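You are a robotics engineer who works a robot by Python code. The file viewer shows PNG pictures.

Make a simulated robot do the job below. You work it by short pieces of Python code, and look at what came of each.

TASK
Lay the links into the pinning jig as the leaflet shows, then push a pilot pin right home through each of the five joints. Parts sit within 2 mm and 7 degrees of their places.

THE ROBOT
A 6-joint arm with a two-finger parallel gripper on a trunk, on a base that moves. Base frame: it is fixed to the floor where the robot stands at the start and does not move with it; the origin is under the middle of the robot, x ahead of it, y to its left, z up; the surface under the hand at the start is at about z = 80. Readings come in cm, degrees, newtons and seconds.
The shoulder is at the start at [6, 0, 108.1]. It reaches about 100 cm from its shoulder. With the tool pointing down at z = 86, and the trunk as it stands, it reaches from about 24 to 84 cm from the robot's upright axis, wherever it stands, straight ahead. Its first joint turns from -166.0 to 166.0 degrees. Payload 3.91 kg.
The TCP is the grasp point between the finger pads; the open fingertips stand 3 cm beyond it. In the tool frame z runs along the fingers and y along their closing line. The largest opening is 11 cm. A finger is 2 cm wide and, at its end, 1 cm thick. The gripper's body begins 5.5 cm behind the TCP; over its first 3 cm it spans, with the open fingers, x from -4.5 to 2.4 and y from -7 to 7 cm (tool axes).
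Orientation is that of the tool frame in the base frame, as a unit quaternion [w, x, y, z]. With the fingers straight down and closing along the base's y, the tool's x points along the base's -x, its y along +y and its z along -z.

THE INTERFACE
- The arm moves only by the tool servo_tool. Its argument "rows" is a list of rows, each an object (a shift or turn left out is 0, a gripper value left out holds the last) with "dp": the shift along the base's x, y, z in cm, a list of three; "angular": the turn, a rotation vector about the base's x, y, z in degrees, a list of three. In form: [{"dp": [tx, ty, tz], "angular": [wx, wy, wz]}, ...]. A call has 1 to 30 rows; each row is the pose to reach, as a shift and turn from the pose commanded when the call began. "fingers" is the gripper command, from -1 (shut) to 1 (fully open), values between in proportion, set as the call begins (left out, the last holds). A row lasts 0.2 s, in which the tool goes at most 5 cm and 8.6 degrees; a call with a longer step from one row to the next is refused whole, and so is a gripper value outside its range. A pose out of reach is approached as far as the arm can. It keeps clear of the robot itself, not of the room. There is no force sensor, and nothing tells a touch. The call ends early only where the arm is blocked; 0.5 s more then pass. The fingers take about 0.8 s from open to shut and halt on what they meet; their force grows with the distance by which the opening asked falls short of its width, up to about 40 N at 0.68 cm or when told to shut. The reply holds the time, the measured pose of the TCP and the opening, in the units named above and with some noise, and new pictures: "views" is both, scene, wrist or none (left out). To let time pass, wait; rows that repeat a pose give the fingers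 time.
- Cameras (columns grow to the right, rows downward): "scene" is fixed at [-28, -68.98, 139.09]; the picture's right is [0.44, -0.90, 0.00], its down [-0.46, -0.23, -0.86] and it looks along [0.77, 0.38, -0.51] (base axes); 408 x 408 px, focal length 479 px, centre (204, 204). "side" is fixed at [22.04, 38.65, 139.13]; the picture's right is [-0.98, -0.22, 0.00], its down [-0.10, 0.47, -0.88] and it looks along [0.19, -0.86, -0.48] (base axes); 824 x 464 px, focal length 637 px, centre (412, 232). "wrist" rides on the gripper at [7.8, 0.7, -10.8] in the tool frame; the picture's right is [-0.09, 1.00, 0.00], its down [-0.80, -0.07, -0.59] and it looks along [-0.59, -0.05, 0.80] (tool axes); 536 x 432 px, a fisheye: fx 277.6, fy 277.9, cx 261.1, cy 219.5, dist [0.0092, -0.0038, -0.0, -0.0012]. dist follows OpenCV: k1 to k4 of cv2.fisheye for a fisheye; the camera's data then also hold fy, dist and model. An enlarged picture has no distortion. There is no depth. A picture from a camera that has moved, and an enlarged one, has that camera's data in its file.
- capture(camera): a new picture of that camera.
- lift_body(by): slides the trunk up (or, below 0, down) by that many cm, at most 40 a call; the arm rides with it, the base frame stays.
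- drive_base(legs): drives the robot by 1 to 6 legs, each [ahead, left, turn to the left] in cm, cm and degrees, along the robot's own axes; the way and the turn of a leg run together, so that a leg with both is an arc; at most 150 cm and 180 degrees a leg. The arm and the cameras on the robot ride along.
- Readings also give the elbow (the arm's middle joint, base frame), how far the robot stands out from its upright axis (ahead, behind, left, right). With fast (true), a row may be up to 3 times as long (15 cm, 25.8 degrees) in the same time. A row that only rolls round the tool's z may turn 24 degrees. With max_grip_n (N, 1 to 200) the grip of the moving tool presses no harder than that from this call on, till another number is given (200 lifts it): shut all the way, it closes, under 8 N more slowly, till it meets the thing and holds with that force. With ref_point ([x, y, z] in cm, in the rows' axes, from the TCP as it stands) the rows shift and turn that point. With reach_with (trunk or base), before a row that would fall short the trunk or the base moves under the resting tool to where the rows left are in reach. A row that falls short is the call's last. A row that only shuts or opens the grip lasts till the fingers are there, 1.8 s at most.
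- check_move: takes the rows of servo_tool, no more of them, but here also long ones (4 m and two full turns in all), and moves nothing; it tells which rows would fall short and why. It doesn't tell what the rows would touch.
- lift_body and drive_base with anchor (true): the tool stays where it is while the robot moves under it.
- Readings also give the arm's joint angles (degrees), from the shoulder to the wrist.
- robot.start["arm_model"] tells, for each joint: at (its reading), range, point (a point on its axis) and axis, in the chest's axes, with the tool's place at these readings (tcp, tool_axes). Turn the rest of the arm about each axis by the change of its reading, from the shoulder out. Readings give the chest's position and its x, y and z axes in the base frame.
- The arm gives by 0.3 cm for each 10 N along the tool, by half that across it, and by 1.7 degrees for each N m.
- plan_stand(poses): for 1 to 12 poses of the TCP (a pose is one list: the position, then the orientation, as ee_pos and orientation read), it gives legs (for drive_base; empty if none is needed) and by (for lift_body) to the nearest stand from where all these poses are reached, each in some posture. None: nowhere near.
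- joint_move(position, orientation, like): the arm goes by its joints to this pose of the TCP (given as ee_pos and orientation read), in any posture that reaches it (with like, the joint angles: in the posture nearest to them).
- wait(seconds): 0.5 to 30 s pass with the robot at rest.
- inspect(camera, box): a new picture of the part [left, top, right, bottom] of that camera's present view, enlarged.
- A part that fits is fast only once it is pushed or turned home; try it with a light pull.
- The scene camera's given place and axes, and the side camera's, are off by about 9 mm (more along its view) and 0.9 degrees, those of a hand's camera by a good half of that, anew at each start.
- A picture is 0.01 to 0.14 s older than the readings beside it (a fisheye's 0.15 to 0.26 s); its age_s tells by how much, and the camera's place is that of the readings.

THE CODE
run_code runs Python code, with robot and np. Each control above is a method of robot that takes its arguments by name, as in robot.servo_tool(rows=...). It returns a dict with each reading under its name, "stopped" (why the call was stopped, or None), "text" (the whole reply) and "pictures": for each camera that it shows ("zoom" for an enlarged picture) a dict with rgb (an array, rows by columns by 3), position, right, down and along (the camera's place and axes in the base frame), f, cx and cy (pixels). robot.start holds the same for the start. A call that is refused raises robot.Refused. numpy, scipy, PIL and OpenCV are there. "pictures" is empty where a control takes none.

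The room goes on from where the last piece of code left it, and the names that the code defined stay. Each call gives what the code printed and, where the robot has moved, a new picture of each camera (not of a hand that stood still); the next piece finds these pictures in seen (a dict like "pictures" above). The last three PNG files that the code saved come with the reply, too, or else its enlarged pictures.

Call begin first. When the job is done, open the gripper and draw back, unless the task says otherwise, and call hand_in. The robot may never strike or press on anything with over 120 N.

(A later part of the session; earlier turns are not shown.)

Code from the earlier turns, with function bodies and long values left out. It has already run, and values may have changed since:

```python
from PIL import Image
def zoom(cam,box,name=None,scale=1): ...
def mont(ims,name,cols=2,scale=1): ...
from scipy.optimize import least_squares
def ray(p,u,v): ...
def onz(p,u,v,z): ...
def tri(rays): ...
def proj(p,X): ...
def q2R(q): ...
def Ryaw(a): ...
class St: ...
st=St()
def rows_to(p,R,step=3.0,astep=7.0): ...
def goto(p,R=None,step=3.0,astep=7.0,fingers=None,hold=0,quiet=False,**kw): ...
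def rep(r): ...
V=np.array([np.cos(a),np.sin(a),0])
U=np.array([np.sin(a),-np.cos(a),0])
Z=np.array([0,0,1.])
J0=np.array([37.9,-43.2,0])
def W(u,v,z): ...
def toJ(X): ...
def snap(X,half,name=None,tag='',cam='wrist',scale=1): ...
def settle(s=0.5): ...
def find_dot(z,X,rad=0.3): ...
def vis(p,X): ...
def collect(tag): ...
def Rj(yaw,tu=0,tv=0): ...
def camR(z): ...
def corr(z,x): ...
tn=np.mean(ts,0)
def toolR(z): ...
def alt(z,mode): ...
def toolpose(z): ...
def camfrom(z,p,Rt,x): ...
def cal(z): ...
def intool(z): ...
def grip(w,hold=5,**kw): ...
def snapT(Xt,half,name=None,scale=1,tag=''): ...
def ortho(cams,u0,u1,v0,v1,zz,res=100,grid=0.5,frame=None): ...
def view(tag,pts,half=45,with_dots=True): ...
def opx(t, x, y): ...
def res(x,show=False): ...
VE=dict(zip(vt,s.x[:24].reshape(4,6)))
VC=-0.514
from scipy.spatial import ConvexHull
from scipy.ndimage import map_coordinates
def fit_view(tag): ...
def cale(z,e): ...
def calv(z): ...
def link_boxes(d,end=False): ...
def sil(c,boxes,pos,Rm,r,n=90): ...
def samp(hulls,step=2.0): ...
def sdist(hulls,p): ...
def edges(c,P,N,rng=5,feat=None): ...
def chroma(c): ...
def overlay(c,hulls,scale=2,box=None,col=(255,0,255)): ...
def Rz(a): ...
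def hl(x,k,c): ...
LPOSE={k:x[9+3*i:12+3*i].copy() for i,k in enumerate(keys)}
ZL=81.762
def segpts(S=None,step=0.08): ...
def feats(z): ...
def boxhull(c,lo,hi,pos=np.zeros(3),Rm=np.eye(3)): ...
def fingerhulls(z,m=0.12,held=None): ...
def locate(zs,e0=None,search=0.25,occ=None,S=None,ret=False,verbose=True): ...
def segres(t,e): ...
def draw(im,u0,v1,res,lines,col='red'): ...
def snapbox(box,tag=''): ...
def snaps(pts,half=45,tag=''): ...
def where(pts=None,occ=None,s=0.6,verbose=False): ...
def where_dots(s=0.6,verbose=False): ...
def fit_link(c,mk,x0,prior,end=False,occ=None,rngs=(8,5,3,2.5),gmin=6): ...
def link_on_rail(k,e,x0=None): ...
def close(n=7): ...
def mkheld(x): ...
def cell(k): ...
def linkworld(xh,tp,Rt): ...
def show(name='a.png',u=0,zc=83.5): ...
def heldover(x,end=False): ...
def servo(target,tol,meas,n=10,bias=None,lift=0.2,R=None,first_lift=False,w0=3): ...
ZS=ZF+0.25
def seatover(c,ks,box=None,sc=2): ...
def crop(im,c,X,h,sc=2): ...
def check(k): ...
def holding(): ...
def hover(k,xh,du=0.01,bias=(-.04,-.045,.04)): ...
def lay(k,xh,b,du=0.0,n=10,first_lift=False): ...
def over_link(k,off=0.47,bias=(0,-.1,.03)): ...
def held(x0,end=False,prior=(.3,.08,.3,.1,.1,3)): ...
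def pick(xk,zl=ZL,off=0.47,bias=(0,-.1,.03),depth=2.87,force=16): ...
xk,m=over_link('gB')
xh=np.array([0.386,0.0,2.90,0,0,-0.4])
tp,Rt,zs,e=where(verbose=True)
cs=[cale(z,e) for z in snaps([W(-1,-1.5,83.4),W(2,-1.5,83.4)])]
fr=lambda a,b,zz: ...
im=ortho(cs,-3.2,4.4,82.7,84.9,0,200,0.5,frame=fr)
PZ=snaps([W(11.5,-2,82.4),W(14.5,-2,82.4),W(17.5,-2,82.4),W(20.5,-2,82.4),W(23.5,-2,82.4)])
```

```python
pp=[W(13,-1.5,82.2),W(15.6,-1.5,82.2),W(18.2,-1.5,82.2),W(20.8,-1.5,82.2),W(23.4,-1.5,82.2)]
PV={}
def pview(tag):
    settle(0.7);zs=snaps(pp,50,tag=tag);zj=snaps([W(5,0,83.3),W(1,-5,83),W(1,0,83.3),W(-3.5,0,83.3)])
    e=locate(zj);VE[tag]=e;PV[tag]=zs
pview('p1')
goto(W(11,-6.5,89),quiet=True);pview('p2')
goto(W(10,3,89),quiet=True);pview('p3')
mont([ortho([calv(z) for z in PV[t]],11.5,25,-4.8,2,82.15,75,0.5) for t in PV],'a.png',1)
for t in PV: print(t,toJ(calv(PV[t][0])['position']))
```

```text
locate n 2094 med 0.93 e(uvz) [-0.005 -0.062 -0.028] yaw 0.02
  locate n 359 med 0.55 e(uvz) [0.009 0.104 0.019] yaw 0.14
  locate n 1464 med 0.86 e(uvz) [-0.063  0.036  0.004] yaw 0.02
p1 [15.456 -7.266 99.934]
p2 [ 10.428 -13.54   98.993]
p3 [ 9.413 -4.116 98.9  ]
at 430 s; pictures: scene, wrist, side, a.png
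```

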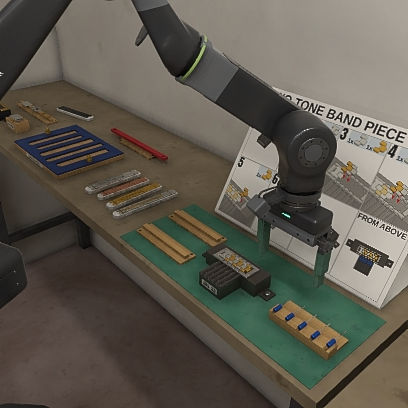

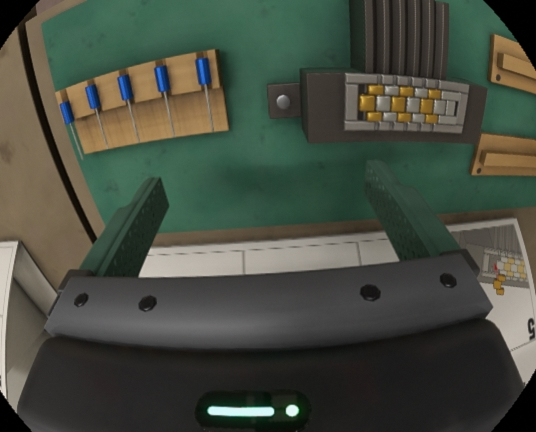

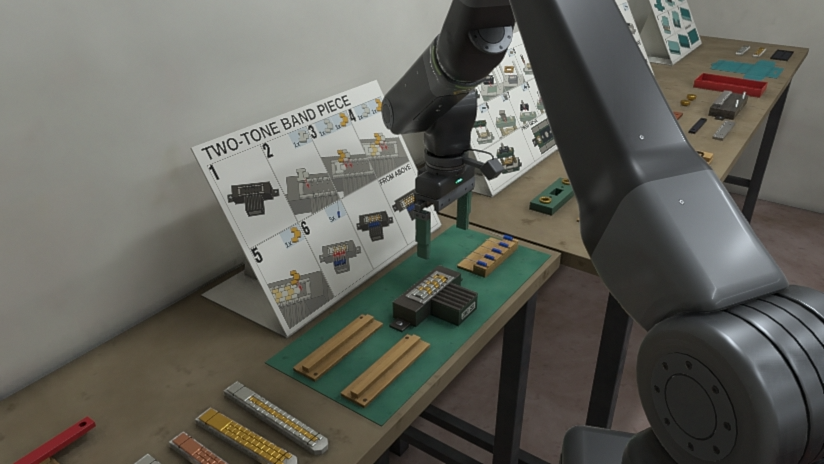

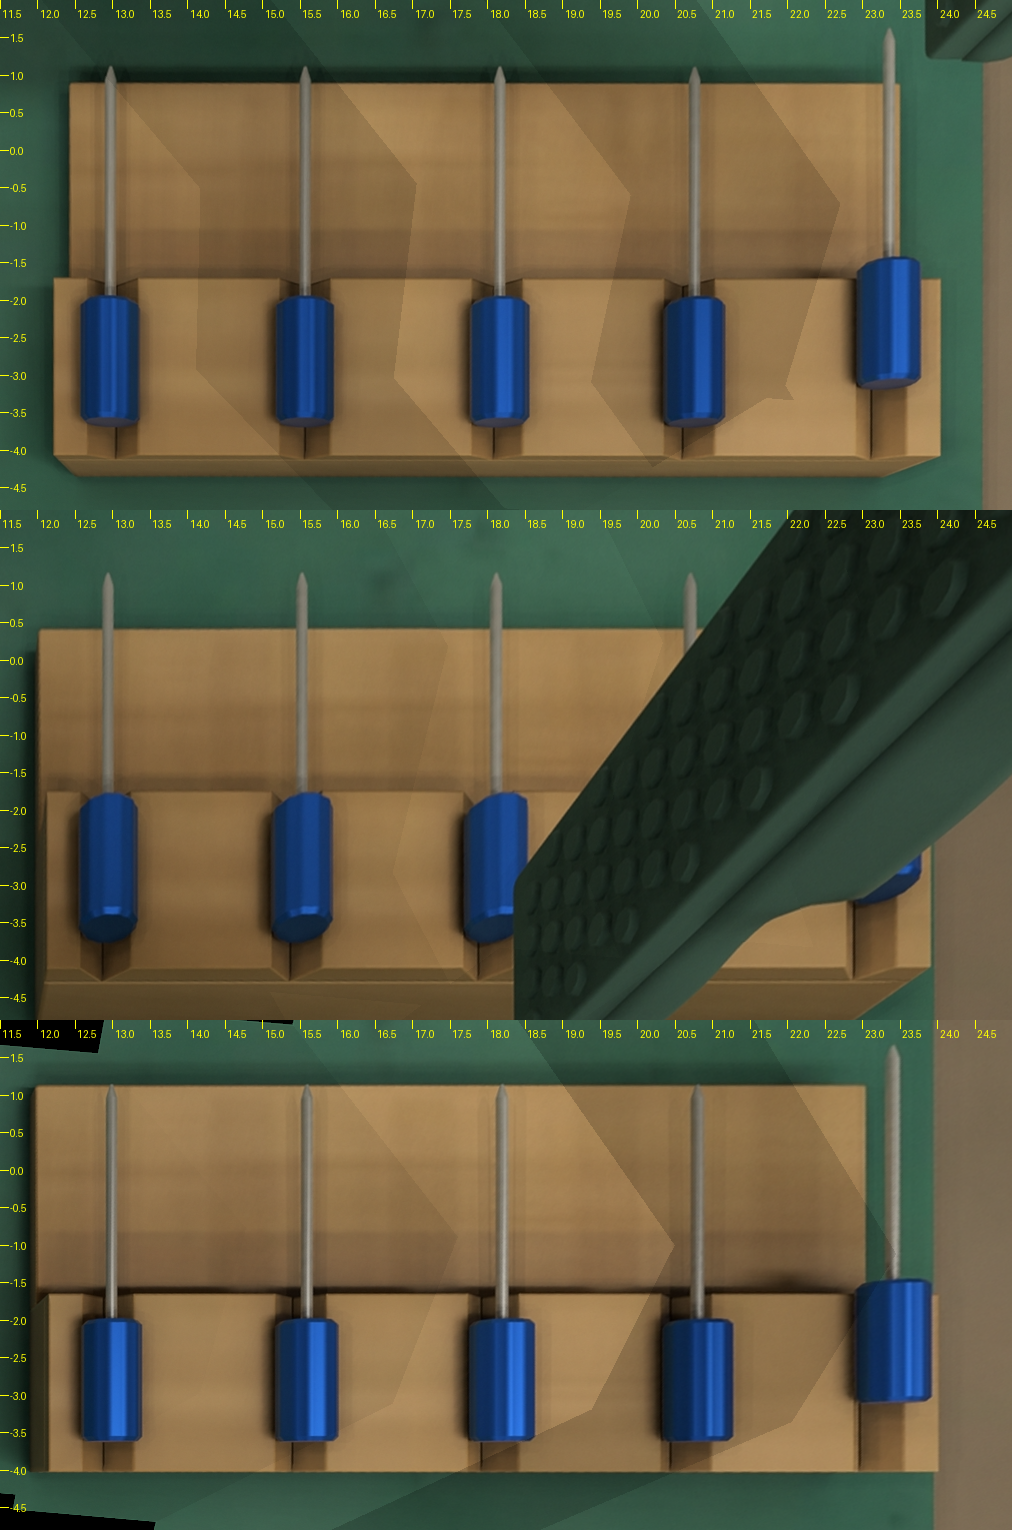

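```python
PD=np.array([0.39,1.6,0.06,0.075,3.1])  # handle radius, length, chamfer, shaft radius, shaft length
def pin_sil(c,cen,ax,d=None):
    r,L,ch,rs,Ls=PD if d is None else d
    e1=np.cross(ax,[0.3,0.2,1]);e1/=np.linalg.norm(e1);e2=np.cross(ax,e1);an=np.linspace(0,2*np.pi,48,endpoint=False)
    ring=np.cos(an)[:,None]*e1+np.sin(an)[:,None]*e2;H=[]
    for prof in ([(-L/2,r-ch),(-L/2+ch,r),(L/2-ch,r),(L/2,r-ch)],[(L/2,rs),(L/2+Ls-.2,rs),(L/2+Ls,.02)]):
        q=proj(c,np.vstack([cen+ax*t+ring*rr for t,rr in prof]));h=ConvexHull(q);H.append((q[h.vertices],h.equations))
    return H
def axw(yaw,pitch=0):
    y,p=np.radians([yaw,pitch]);return np.cos(p)*(np.cos(y)*V-np.sin(y)*U)+np.sin(p)*Z
def fit_gen(cs,Hf,x0,prior,rngs=(8,5,3,2.5),occ=None,gmin=6):
    x=np.array(x0,float);x0=x.copy();Fs=[chroma(c) for c in cs]
    for rng in rngs:
        Q=[]
        for i,(c,F) in enumerate(zip(cs,Fs)):
            P,N=samp(Hf(x,i),3);k=((P>8)&(P<c['rgb'].shape[0]-8)).all(1)
            if occ is not None and occ[i] is not None: k&=sdist(occ[i],P)>3
            q,g=edges(c,P[k],N[k],rng,F);Q.append(q[g>gmin])
        def f(x):
            r=np.concatenate([sdist(Hf(x,i),q) for i,q in enumerate(Q)]);return np.r_[np.sign(r)*np.sqrt(np.log1p((r/(0.3*rng))**2))*0.3*rng,(x-x0)/np.array(prior)*2]
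        s=least_squares(f,x,x_scale=np.array(prior),max_nfev=10);x=s.x
    return x,np.median(np.abs(s.fun))
idx=[('p1',0),('p1',1),('p1',2),('p1',3),('p3',0),('p3',1),('p3',2),('p3',3),('p2',0),('p2',1)]
cs=[calv(PV[t][k]) for t,k in idx];vi={'p1':0,'p2':1,'p3':2}
def Hf(x,i):
    t,k=idx[i];o=x[10+3*vi[t]:13+3*vi[t]]
    return pin_sil(cs[i],W(x[5]+x[8]*k+o[0],x[6]+o[1],x[7]+o[2]),axw(x[9]),x[:5])
x,m=fit_gen(cs,Hf,np.r_[PD,12.97,-2.78,82.16,2.6,0,np.zeros(9)],[.05,.1,.03,.02,.1,.1,.1,.1,.01,1]+[.002]*9)
print(x[:5],x[5:10],x[10:],m)
mont([overlay(cs[i],Hf(x,i),1.5) for i in (0,8)],'a.png',2)
```

```text
[0.379 1.572 0.054 0.069 3.167] [12.967 -2.827 82.194  2.595 -0.141] [ 0.001 -0.003 -0.001 -0.007  0.    -0.001  0.006  0.002  0.003] 0.45052973821334713
at 430 s; pictures: a.png
```

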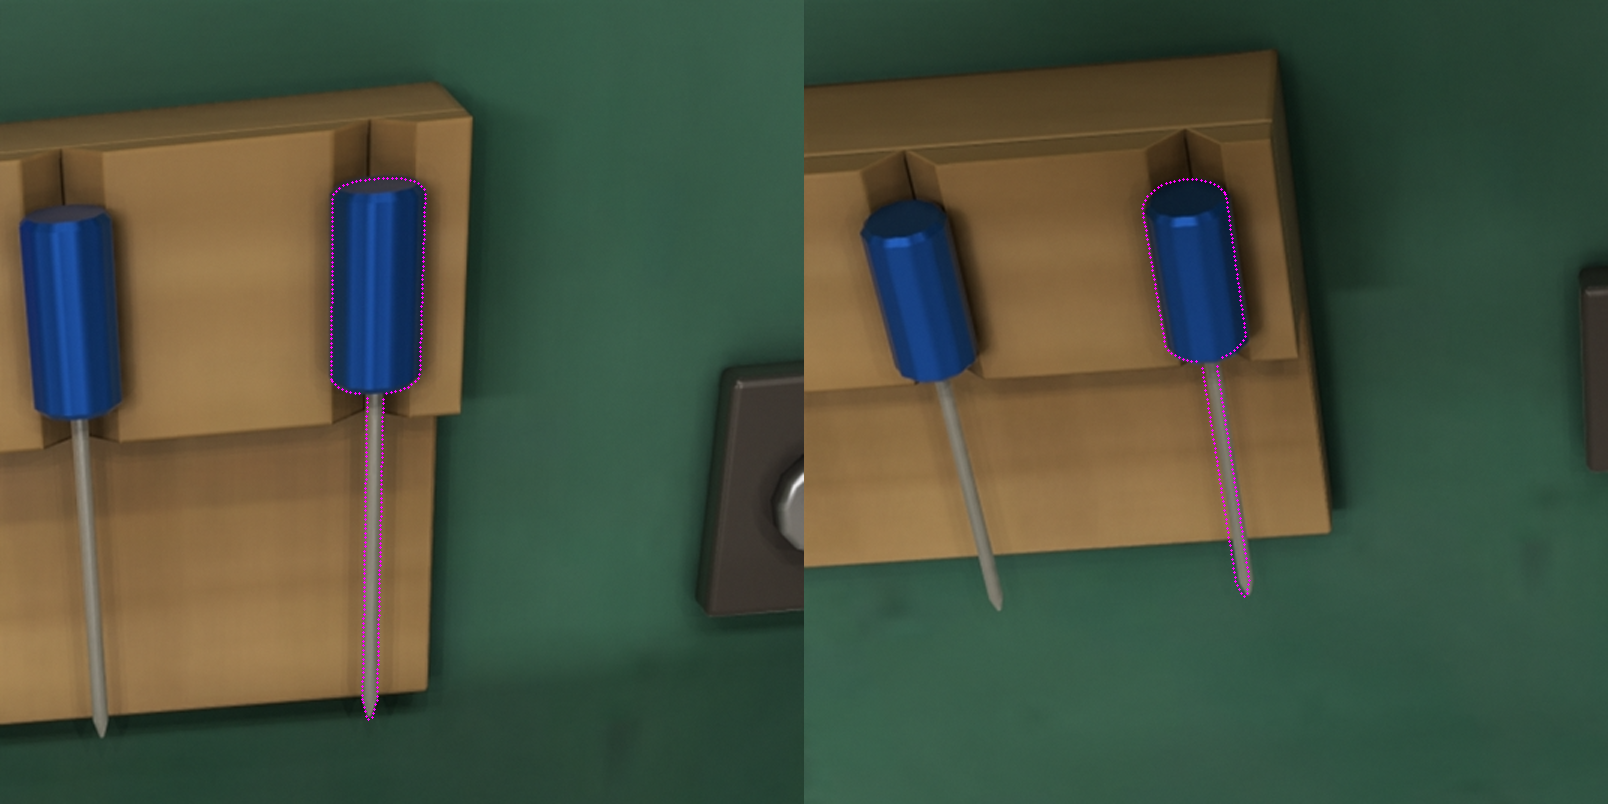

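```python
PD=np.array([0.382,1.58,0.055,0.069,3.165]);ZP=82.185
def pinpos(k): return np.array([12.967+2.596*k,-2.827+(0.52 if k==4 else 0),ZP])
SEGR=[['u',1.53,12.3,23.9,80.75,1,1],['u',-4.02,12.3,24.0,81.97,0,1],['v',12.17,-3.9,-1.7,81.97,1,-1],['v',24.17,-3.9,-1.7,81.97,1,1],['v',12.17,-1.2,1.4,80.75,1,-1],['v',24.17,-0.9,1.4,80.75,1,1]]
for k in range(4): SEGR.append(['u',-1.62,13.6+2.6*k,14.9+2.6*k,81.97,0,-1])
for k in range(5):
    SEGR.append(['v',12.967+2.596*k-0.34,-3.95,-3.72,81.97,0,-1]);SEGR.append(['v',12.967+2.596*k+0.34,-3.95,-3.72,81.97,0,1])
def segobs(zs,e,S,rng=9):
    P,N,C,I=segpts(S,0.04);out={}
    for z in zs:
        c=cale(z,e);q=proj(c,P);ok=(q>14).all(1)&(q<522).all(1)&(sdist(fingerhulls(z),q)>4)
        if not ok.any(): continue
        n=proj(c,P[ok]+0.01*N[ok])-q[ok];n/=np.linalg.norm(n,axis=1,keepdims=True);t=np.arange(-rng,rng+.01,.25);F=feats(z)
        f=lambda p:map_coordinates(F,[p[...,1]-.5,p[...,0]-.5,np.broadcast_to(C[ok][:,None],p.shape[:-1])],order=1,mode='nearest')
        Q=q[ok][:,None]+t[None,:,None]*n[:,None];g=f(Q+1.2*n[:,None])-f(Q-1.2*n[:,None]);k=g.argmax(1)
        for j,i in enumerate(I[ok]):
            if g[j,k[j]]>0.06:
                X=toJ(onz(c,*Q[j,k[j]],S[i][4]));out.setdefault(i,[]).append(X[1 if S[i][0]=='u' else 0]-S[i][1])
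    return np.array([np.median(out[i]) if len(out.get(i,[]))>2 else np.nan for i in range(len(S))])
print((10*np.array([segobs(PV[t],VE[t],SEGR) for t in PV]).T).round(2))
```

```text
[[ 0.24  0.63  0.56]
 [-0.26  0.08 -0.08]
 [-0.03 -0.45 -0.06]
 [-0.31 -1.19  0.23]
 [ 0.04 -0.81 -0.66]
 [-0.25   nan  0.29]
 [-0.4  -0.11 -0.  ]
 [-0.46 -0.15 -0.03]
 [-0.5  -0.22 -0.04]
 [-0.46   nan -0.  ]
 [ 0.12 -0.33  0.08]
 [ 0.08 -0.37  0.14]
 [ 0.   -0.48  0.06]
 [ 0.   -0.5   0.12]
 [-0.06  1.21  0.1 ]
 [-0.06   nan  0.14]
 [-0.14   nan  1.23]
 [-0.15   nan  0.16]
 [ 0.57 -0.13  0.73]
 [-0.26 -1.01  0.11]]
at 430 s; pictures: none, as the robot has not moved
```

```python
SEGR[0][1]+=0.058;SEGR[3][1]+=0.015;SEGR[2][1]-=0.005
for s_ in SEGR[10:]: s_[1]+=0.008
SEGR=[s_ for i,s_ in enumerate(SEGR) if i not in(4,5)]
def where_rack(k,verbose=False):
    settle(0.6);zs=snaps([W(13.5,-2,82),W(18,-2,82),W(22.8,-2,82)],55)
    e=locate(zs,S=SEGR,verbose=verbose);c=cale(zs[0],e)
    return toJ(c['tp']),c['tR'],zs,e
def pin_on_rack(k,e):
    p=pinpos(k);z=snaps([W(p[0],p[1]+1.2,p[2])])[0];c=cale(z,e)
    Hf=lambda x,i:pin_sil(c,W(x[0],x[1],ZP),axw(x[2]))
    x,m=fit_gen([c],Hf,[p[0],p[1],0],[.1,.2,1],occ=[fingerhulls(z,0.03)])
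    return x,m,overlay(c,Hf(x,0),1.5)
def over_pin(k,bias=(0,-.12,.06)):
    p=pinpos(k)
    goto(np.r_[st.p[:2],max(st.p[2],88)],quiet=True);grip(1.7)
    goto(W(p[0]-bias[0],p[1]+0.2-bias[1],88),Rj(0),quiet=True)
    goto(W(p[0]-bias[0],p[1]+0.2-bias[1],86),step=1,quiet=True)
    tp,Rt,zs,e=where_rack(k,True);x,m,im=pin_on_rack(k,e);print('hand',tp,'pin',x,m,'expected',p)
    Image.fromarray(im).save('b.png');return x,tp-toJ(st.p)
xp,bb=over_pin(0);print(bb)
ok,m,b=servo([xp[0],xp[1]+0.2,ZP+2.86],[.06,.1,.03],lambda:where_rack(0,True),bias=bb,w0=1);print(ok,b)
def showat(X,name='a.png'):
    a=snap(X,34,cam='scene');b=snap(X,68,cam='side');c=snapbox([208,150,318,238])
    M=Image.new('RGB',(1608,1072))
    M.paste(Image.fromarray(c['rgb']).resize((1072,1072),Image.LANCZOS),(0,0))
    M.paste(Image.fromarray(a['rgb'][74:334,74:334]).resize((536,536),Image.LANCZOS),(1072,0))
    M.paste(Image.fromarray(b['rgb'][72:392,252:572]).resize((536,536),Image.LANCZOS),(1072,536))
    M.save(name)
showat(W(13,-2,82.3))
```

```text
locate n 467 med 0.46 e(uvz) [ 0.068  0.043 -0.017] yaw 0.01
hand [12.897 -2.497 86.022] pin [12.976 -2.82  -0.07 ] 0.4434619161095406 expected [12.967 -2.827 82.185]
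[-0.07   0.01   0.022]
  locate n 397 med 0.26 e(uvz) [-0.022  0.048  0.062] yaw 0.0
  try 0 err mm [ 1.23 -0.44  0.67]
  locate n 401 med 0.45 e(uvz) [0.053 0.061 0.   ] yaw 0.04
  try 1 err mm [ 1.11 -0.4  -0.27]
  locate n 407 med 0.26 e(uvz) [ 0.003  0.067 -0.008] yaw 0.03
  try 2 err mm [ 0.42  0.03 -0.26]
True [ 0.039 -0.025  0.04 ]
at 444 s; pictures: scene, wrist, side, b.png, a.png
```

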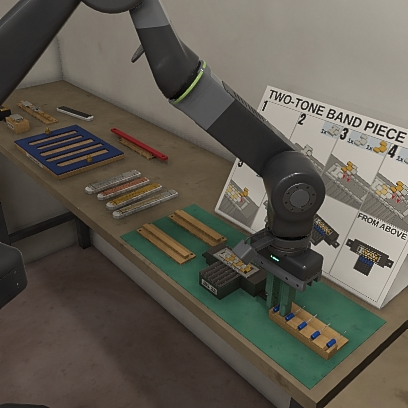

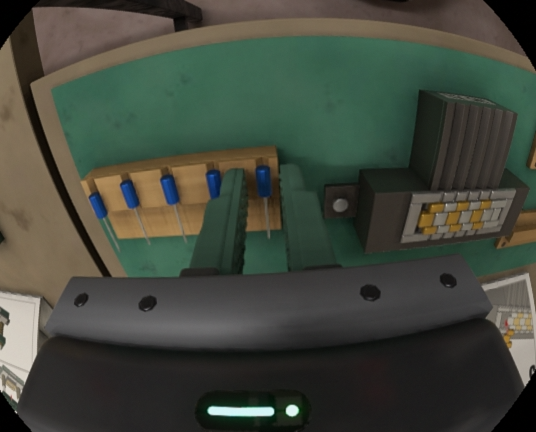

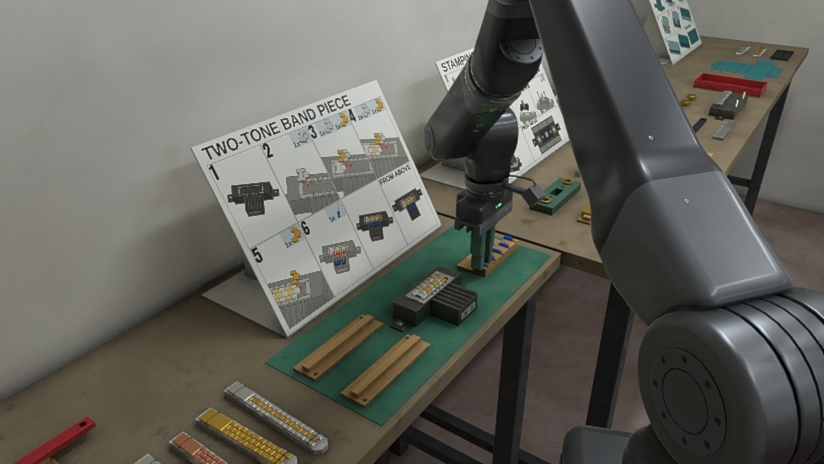

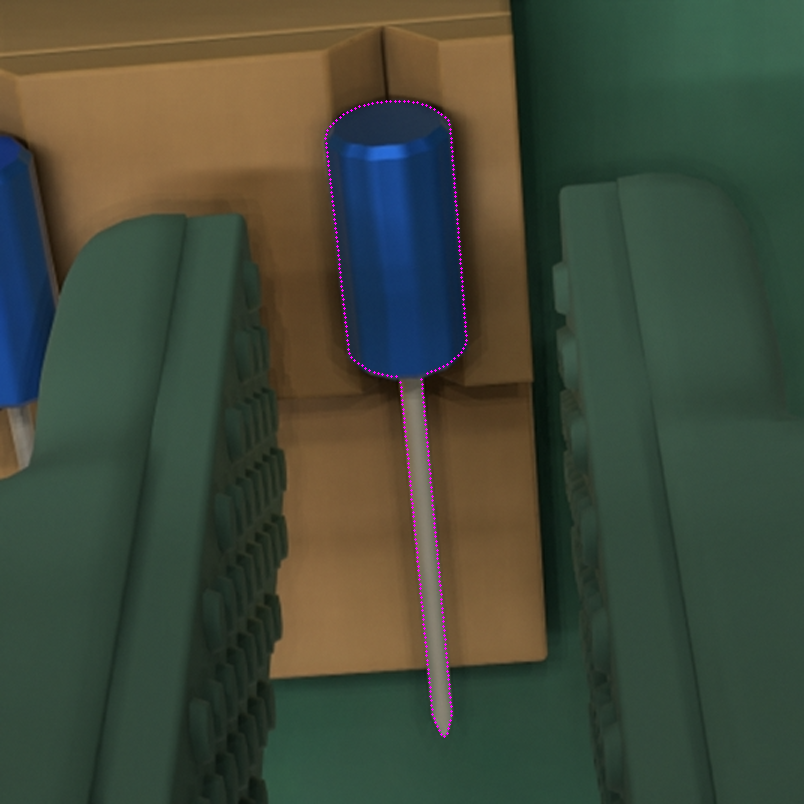

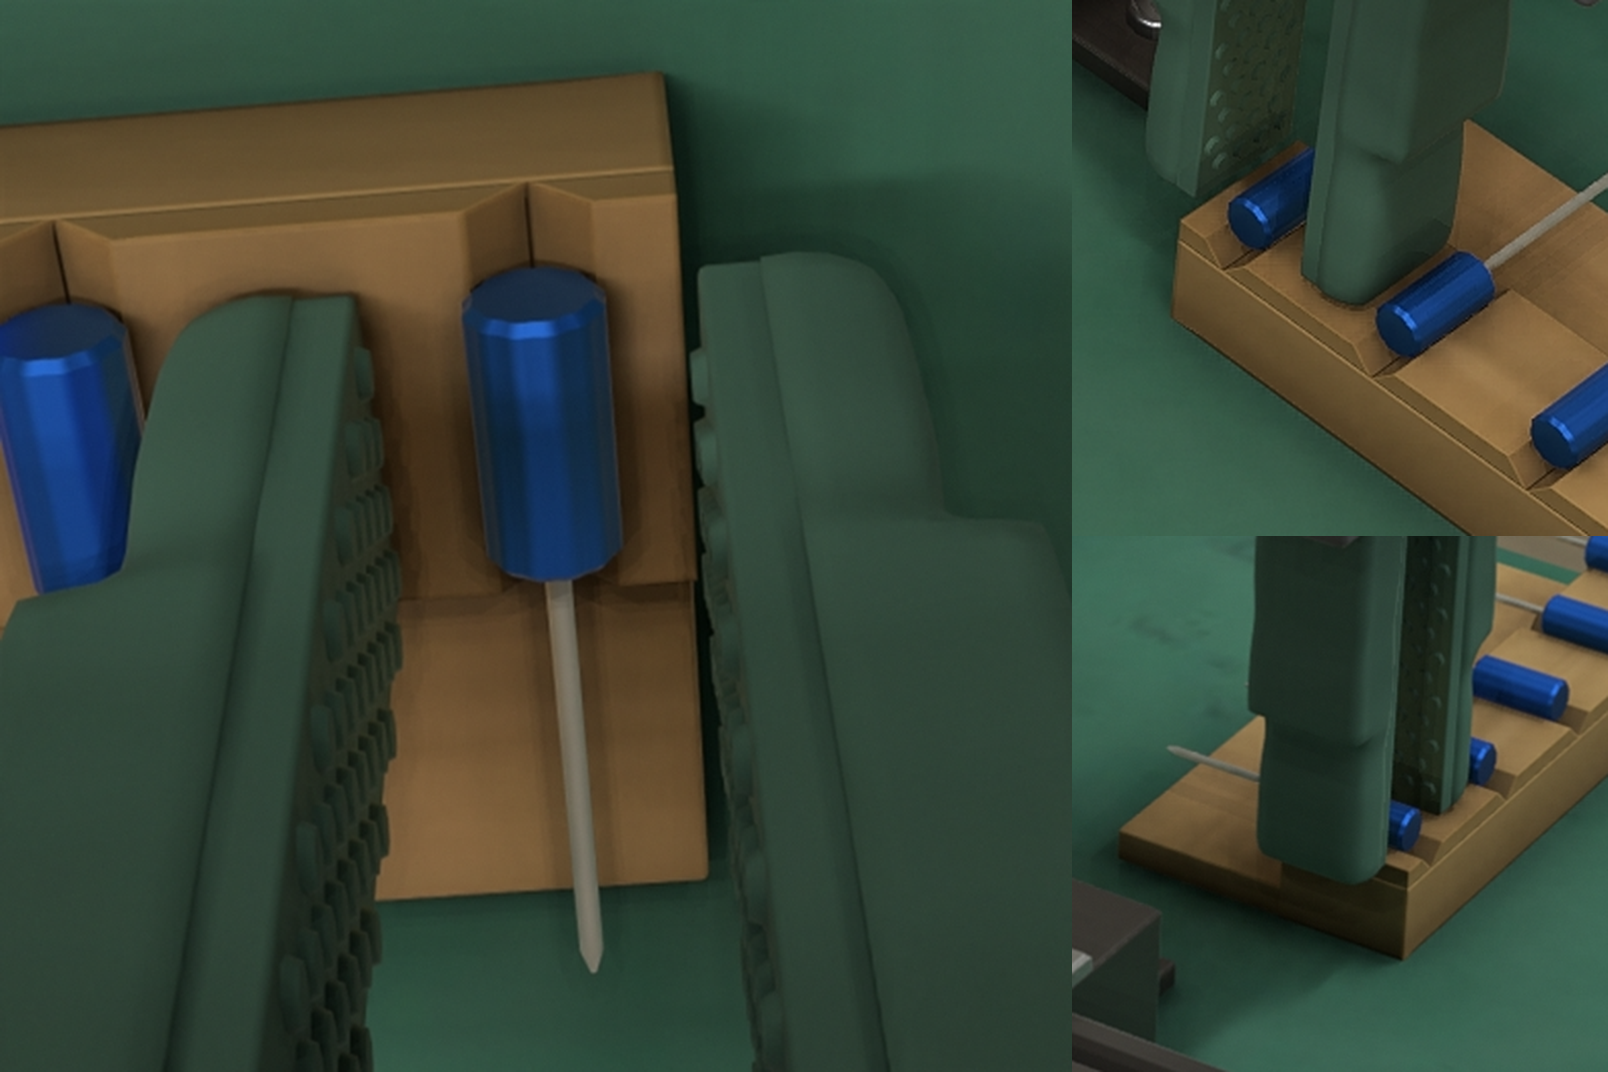

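```python
def axt(yaw,pitch):  # pin axis in tool frame: ahead is -x, left is +y, up is -z
    y,p=np.radians([yaw,pitch]);return np.array([-np.cos(p)*np.cos(y),np.cos(p)*np.sin(y),-np.sin(p)])
def heldpin(x0,prior=(.2,.05,.02,2,2),rngs=(10,6,3,2.5)):
    z=snapbox([213,155,313,235]);c=intool(z)
    Hf=lambda x,i:pin_sil(c,np.array(x[:3]),axt(x[3],x[4]))
    x,m=fit_gen([c],Hf,x0,prior,rngs=rngs,occ=[fingerhulls(z,0.0)])
    return x,m,overlay(c,Hf(x,0),1.5)
def holdingpin():
    w=st.last['width']
    if not 0.6<w<0.9: raise RuntimeError('lost, width %s'%w)
def grab_pin(xp,tp):
    print('width',close(12));holdingpin()
    x0=[tp[1]-xp[1],0,tp[2]-ZP,0,0];x1,m,im1=heldpin(x0);print(np.round(x0,3),x1,m)
    goto(st.p+[0,0,0.25],step=0.1,quiet=True);settle(3);holdingpin()
    goto(st.p+[0,0,0.7],step=0.35,quiet=True);settle(2);holdingpin()
    x2,m,im2=heldpin(x1);print(x2,m,st.last['width'])
    mont([im1,im2],'c.png',2);return x2
xq=grab_pin(xp,m[0])
b_=snap(W(13,-2,83),68,cam='side');mont([b_['rgb']],'b.png',1,1.5)
```

```text
width 0.65
[0.203 0.    2.834 0.    0.   ] [0.23  0.006 2.833 0.022 0.528] 0.4688569690900196
[0.228 0.006 2.833 0.037 0.518] 0.4548960573043307 0.65
at 454 s; pictures: scene, wrist, side, c.png, b.png
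```

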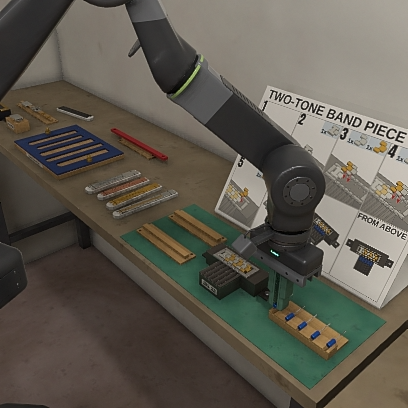

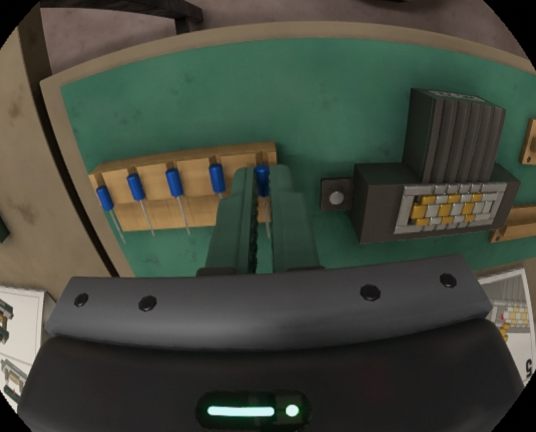

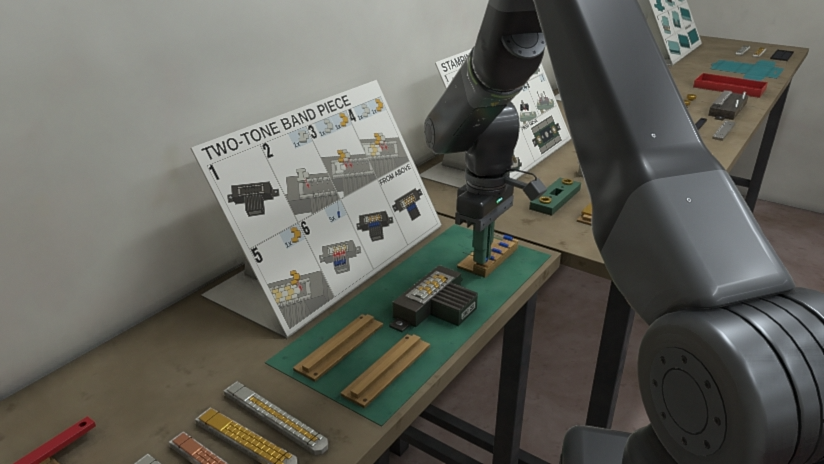

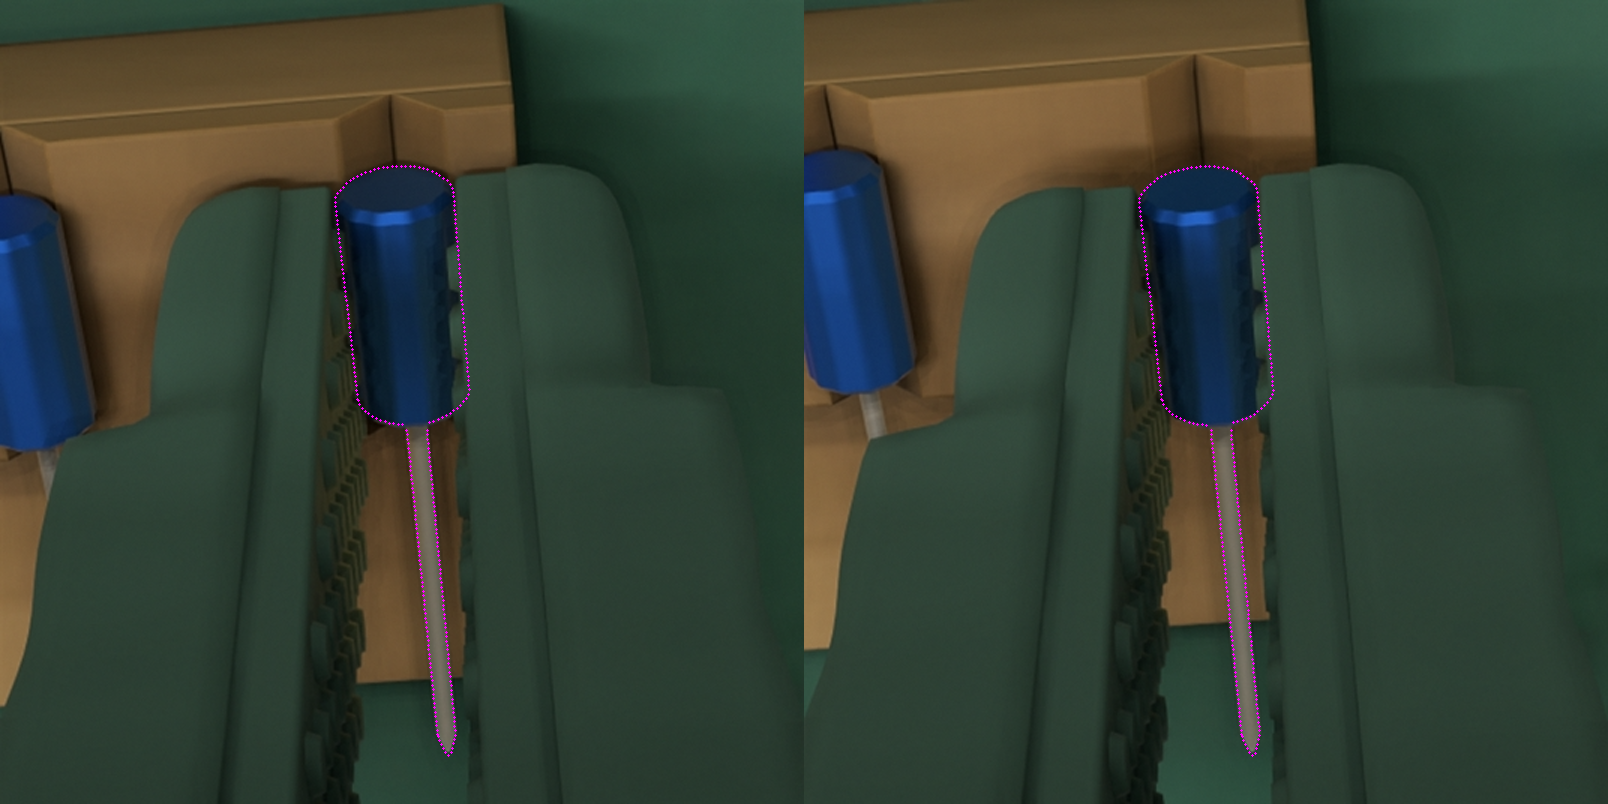

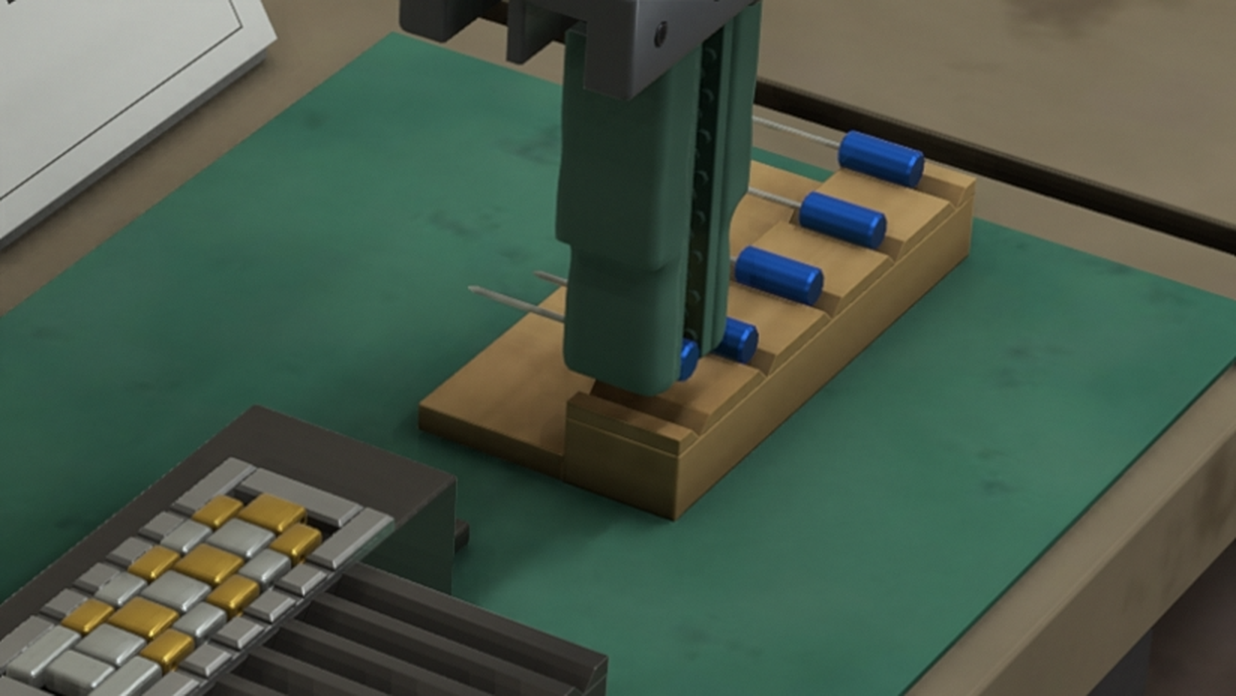

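```python
def slot(k): return -1.079+k
VH=-1.95-PD[4]-PD[1]/2
jp4=[W(-4.2,-1.8,83.2),W(5.5,-1.8,83.2),W(-1,-6.2,83.1),W(2.6,-6.2,83.1),W(1.5,-3.3,83.1)]
def pinworld(xq,tp,Rt):
    cen=W(*tp)+Rt@np.array(xq[:3]);ax=Rt@axt(xq[3],xq[4]);return toJ(cen),toJ(cen+ax*(PD[4]+PD[1]/2))
def meas_pin(xq):
    tp,Rt,zs,e=where(jp4,verbose=False);holdingpin();cen,tip=pinworld(xq,tp,Rt)
    return np.array([(cen[0]+tip[0])/2+xq[1],cen[1]+xq[0],cen[2]+xq[2]]),Rt,tp,cen,tip
def hover_pin(k,xq,bias=(0,-.03,.05)):
    goto(np.r_[st.p[:2],87.6],step=0.7,quiet=True);holdingpin()
    tgt=np.array([slot(k)+xq[1],VH+xq[0],83.8+xq[2]])
    goto(W(tgt[0],tgt[1],87.6),Rj(-xq[3]),step=1.0,quiet=True);holdingpin()
    ok,m,b=servo(tgt,[.05,.1,.08],lambda:meas_pin(xq),n=6,bias=bias,w0=1);print(ok,b,m[3],m[4])
    showat(W(slot(k),-3.5,83.4));return b
b=hover_pin(0,xq)
```

```text
try 0 err mm [-0.8  -0.64 -0.5 ]
  try 1 err mm [-0.4   0.37 -0.01]
True [-0.054 -0.05   0.025] [-1.107 -5.868 83.799] [-1.132 -1.913 83.838]
at 461 s; pictures: scene, wrist, side, a.png
```

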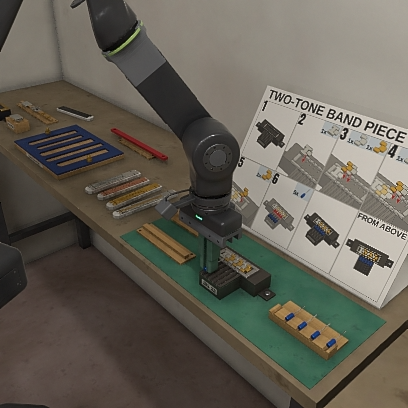

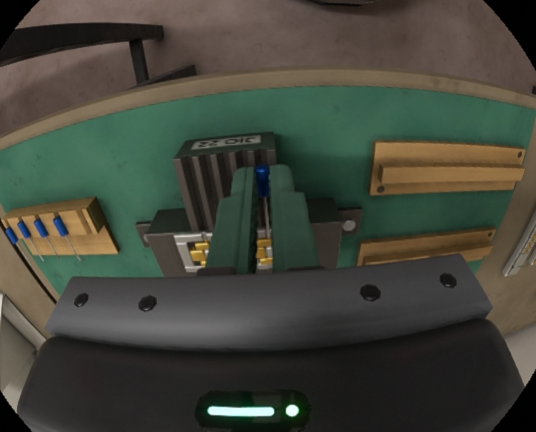

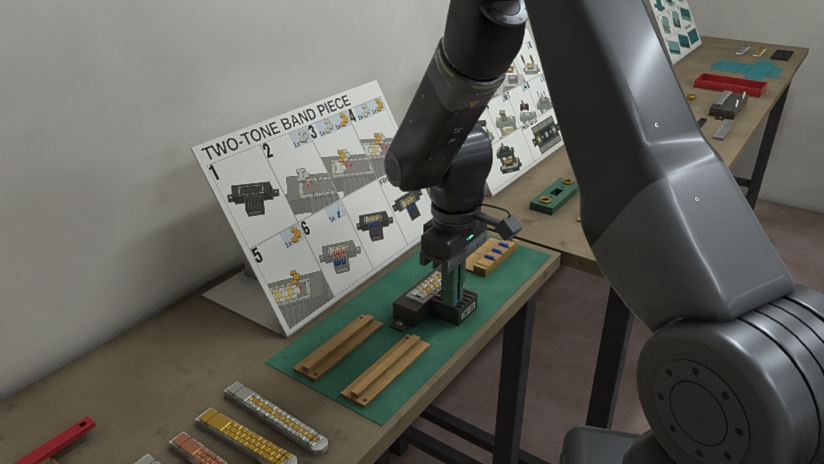

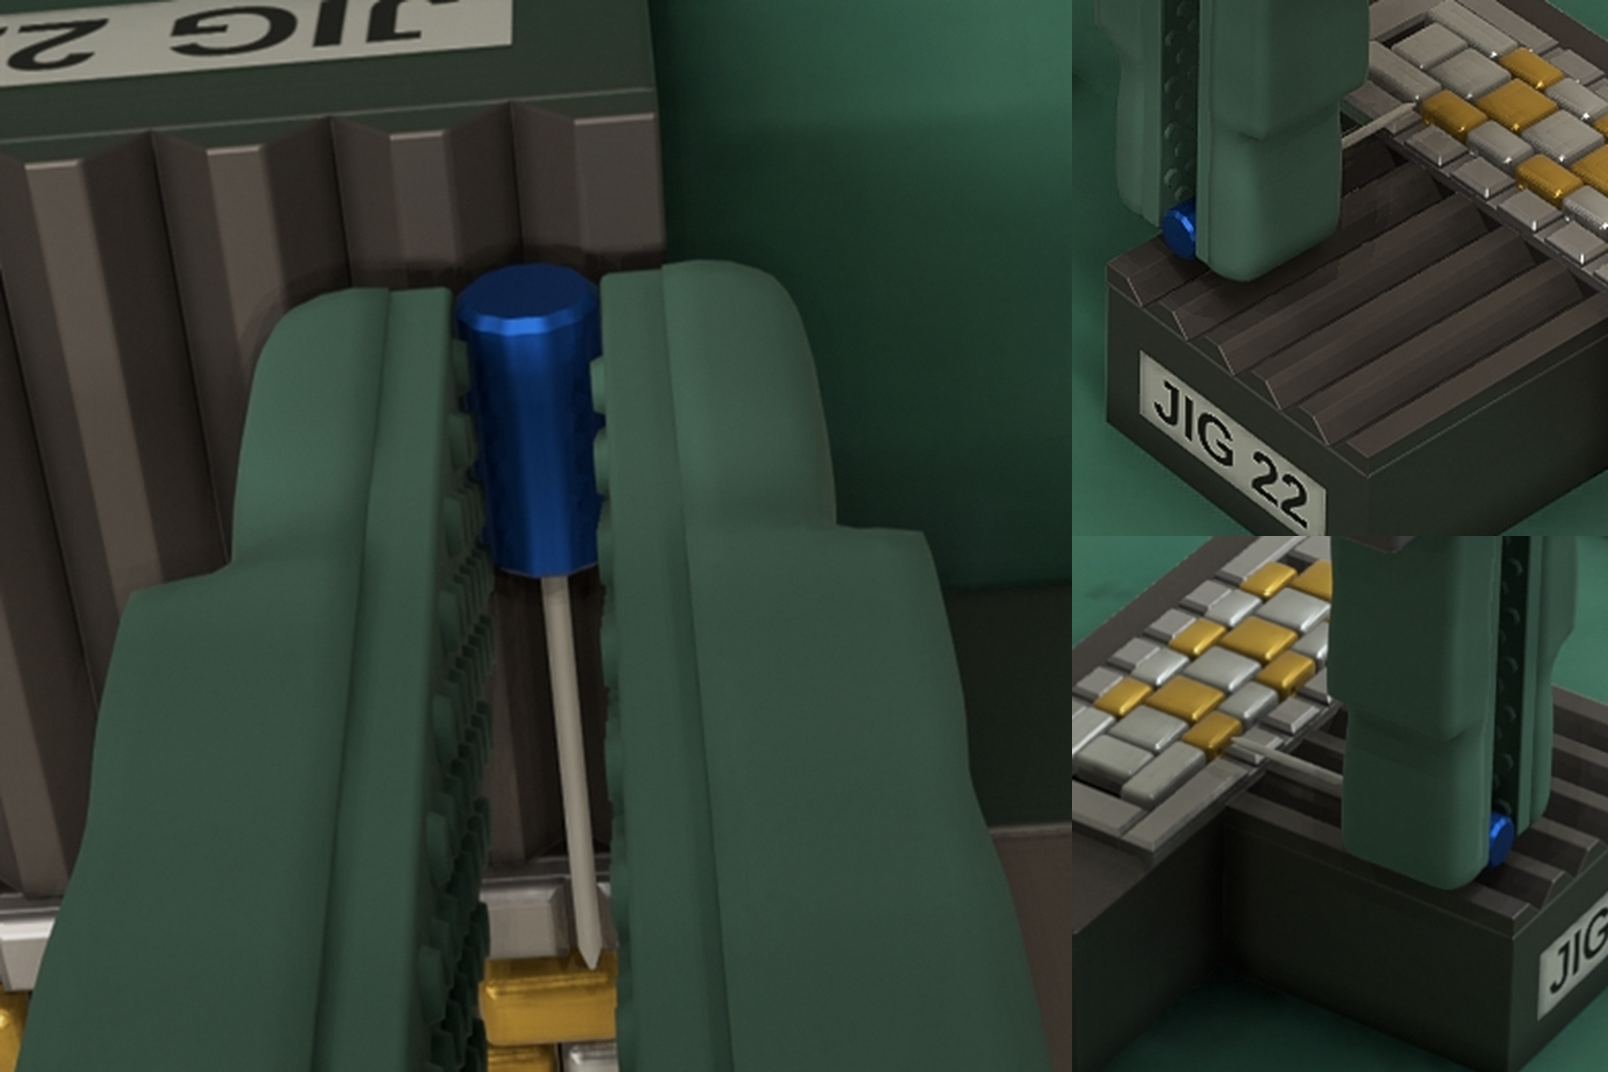

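```python
def lay_pin(k,xq,b):
    tgt=np.array([slot(k)+xq[1],VH+xq[0],83.42+xq[2]])
    ok,m,b=servo(tgt,[.04,.1,.05],lambda:meas_pin(xq),n=8,bias=b,w0=2,lift=0.17);print(ok,b,m[3],m[4])
    if not ok: raise RuntimeError('no landing')
    print(grip(1.5,hold=6));settle()
    showat(W(slot(k),-3.5,83.4))
    goto(st.p+[0,0,1.8],step=0.45,quiet=True);return b
goto(st.p,Rj(-xq[3]-0.3),quiet=True)
b=lay_pin(0,xq,b)
```

```text
try 0 err mm [ 0.38  0.4  -0.14]
True [-0.041 -0.036  0.02 ] [-1.032 -5.865 83.406] [-1.05  -1.91  83.445]
1.43
at 466 s; pictures: scene, wrist, side, a.png
```

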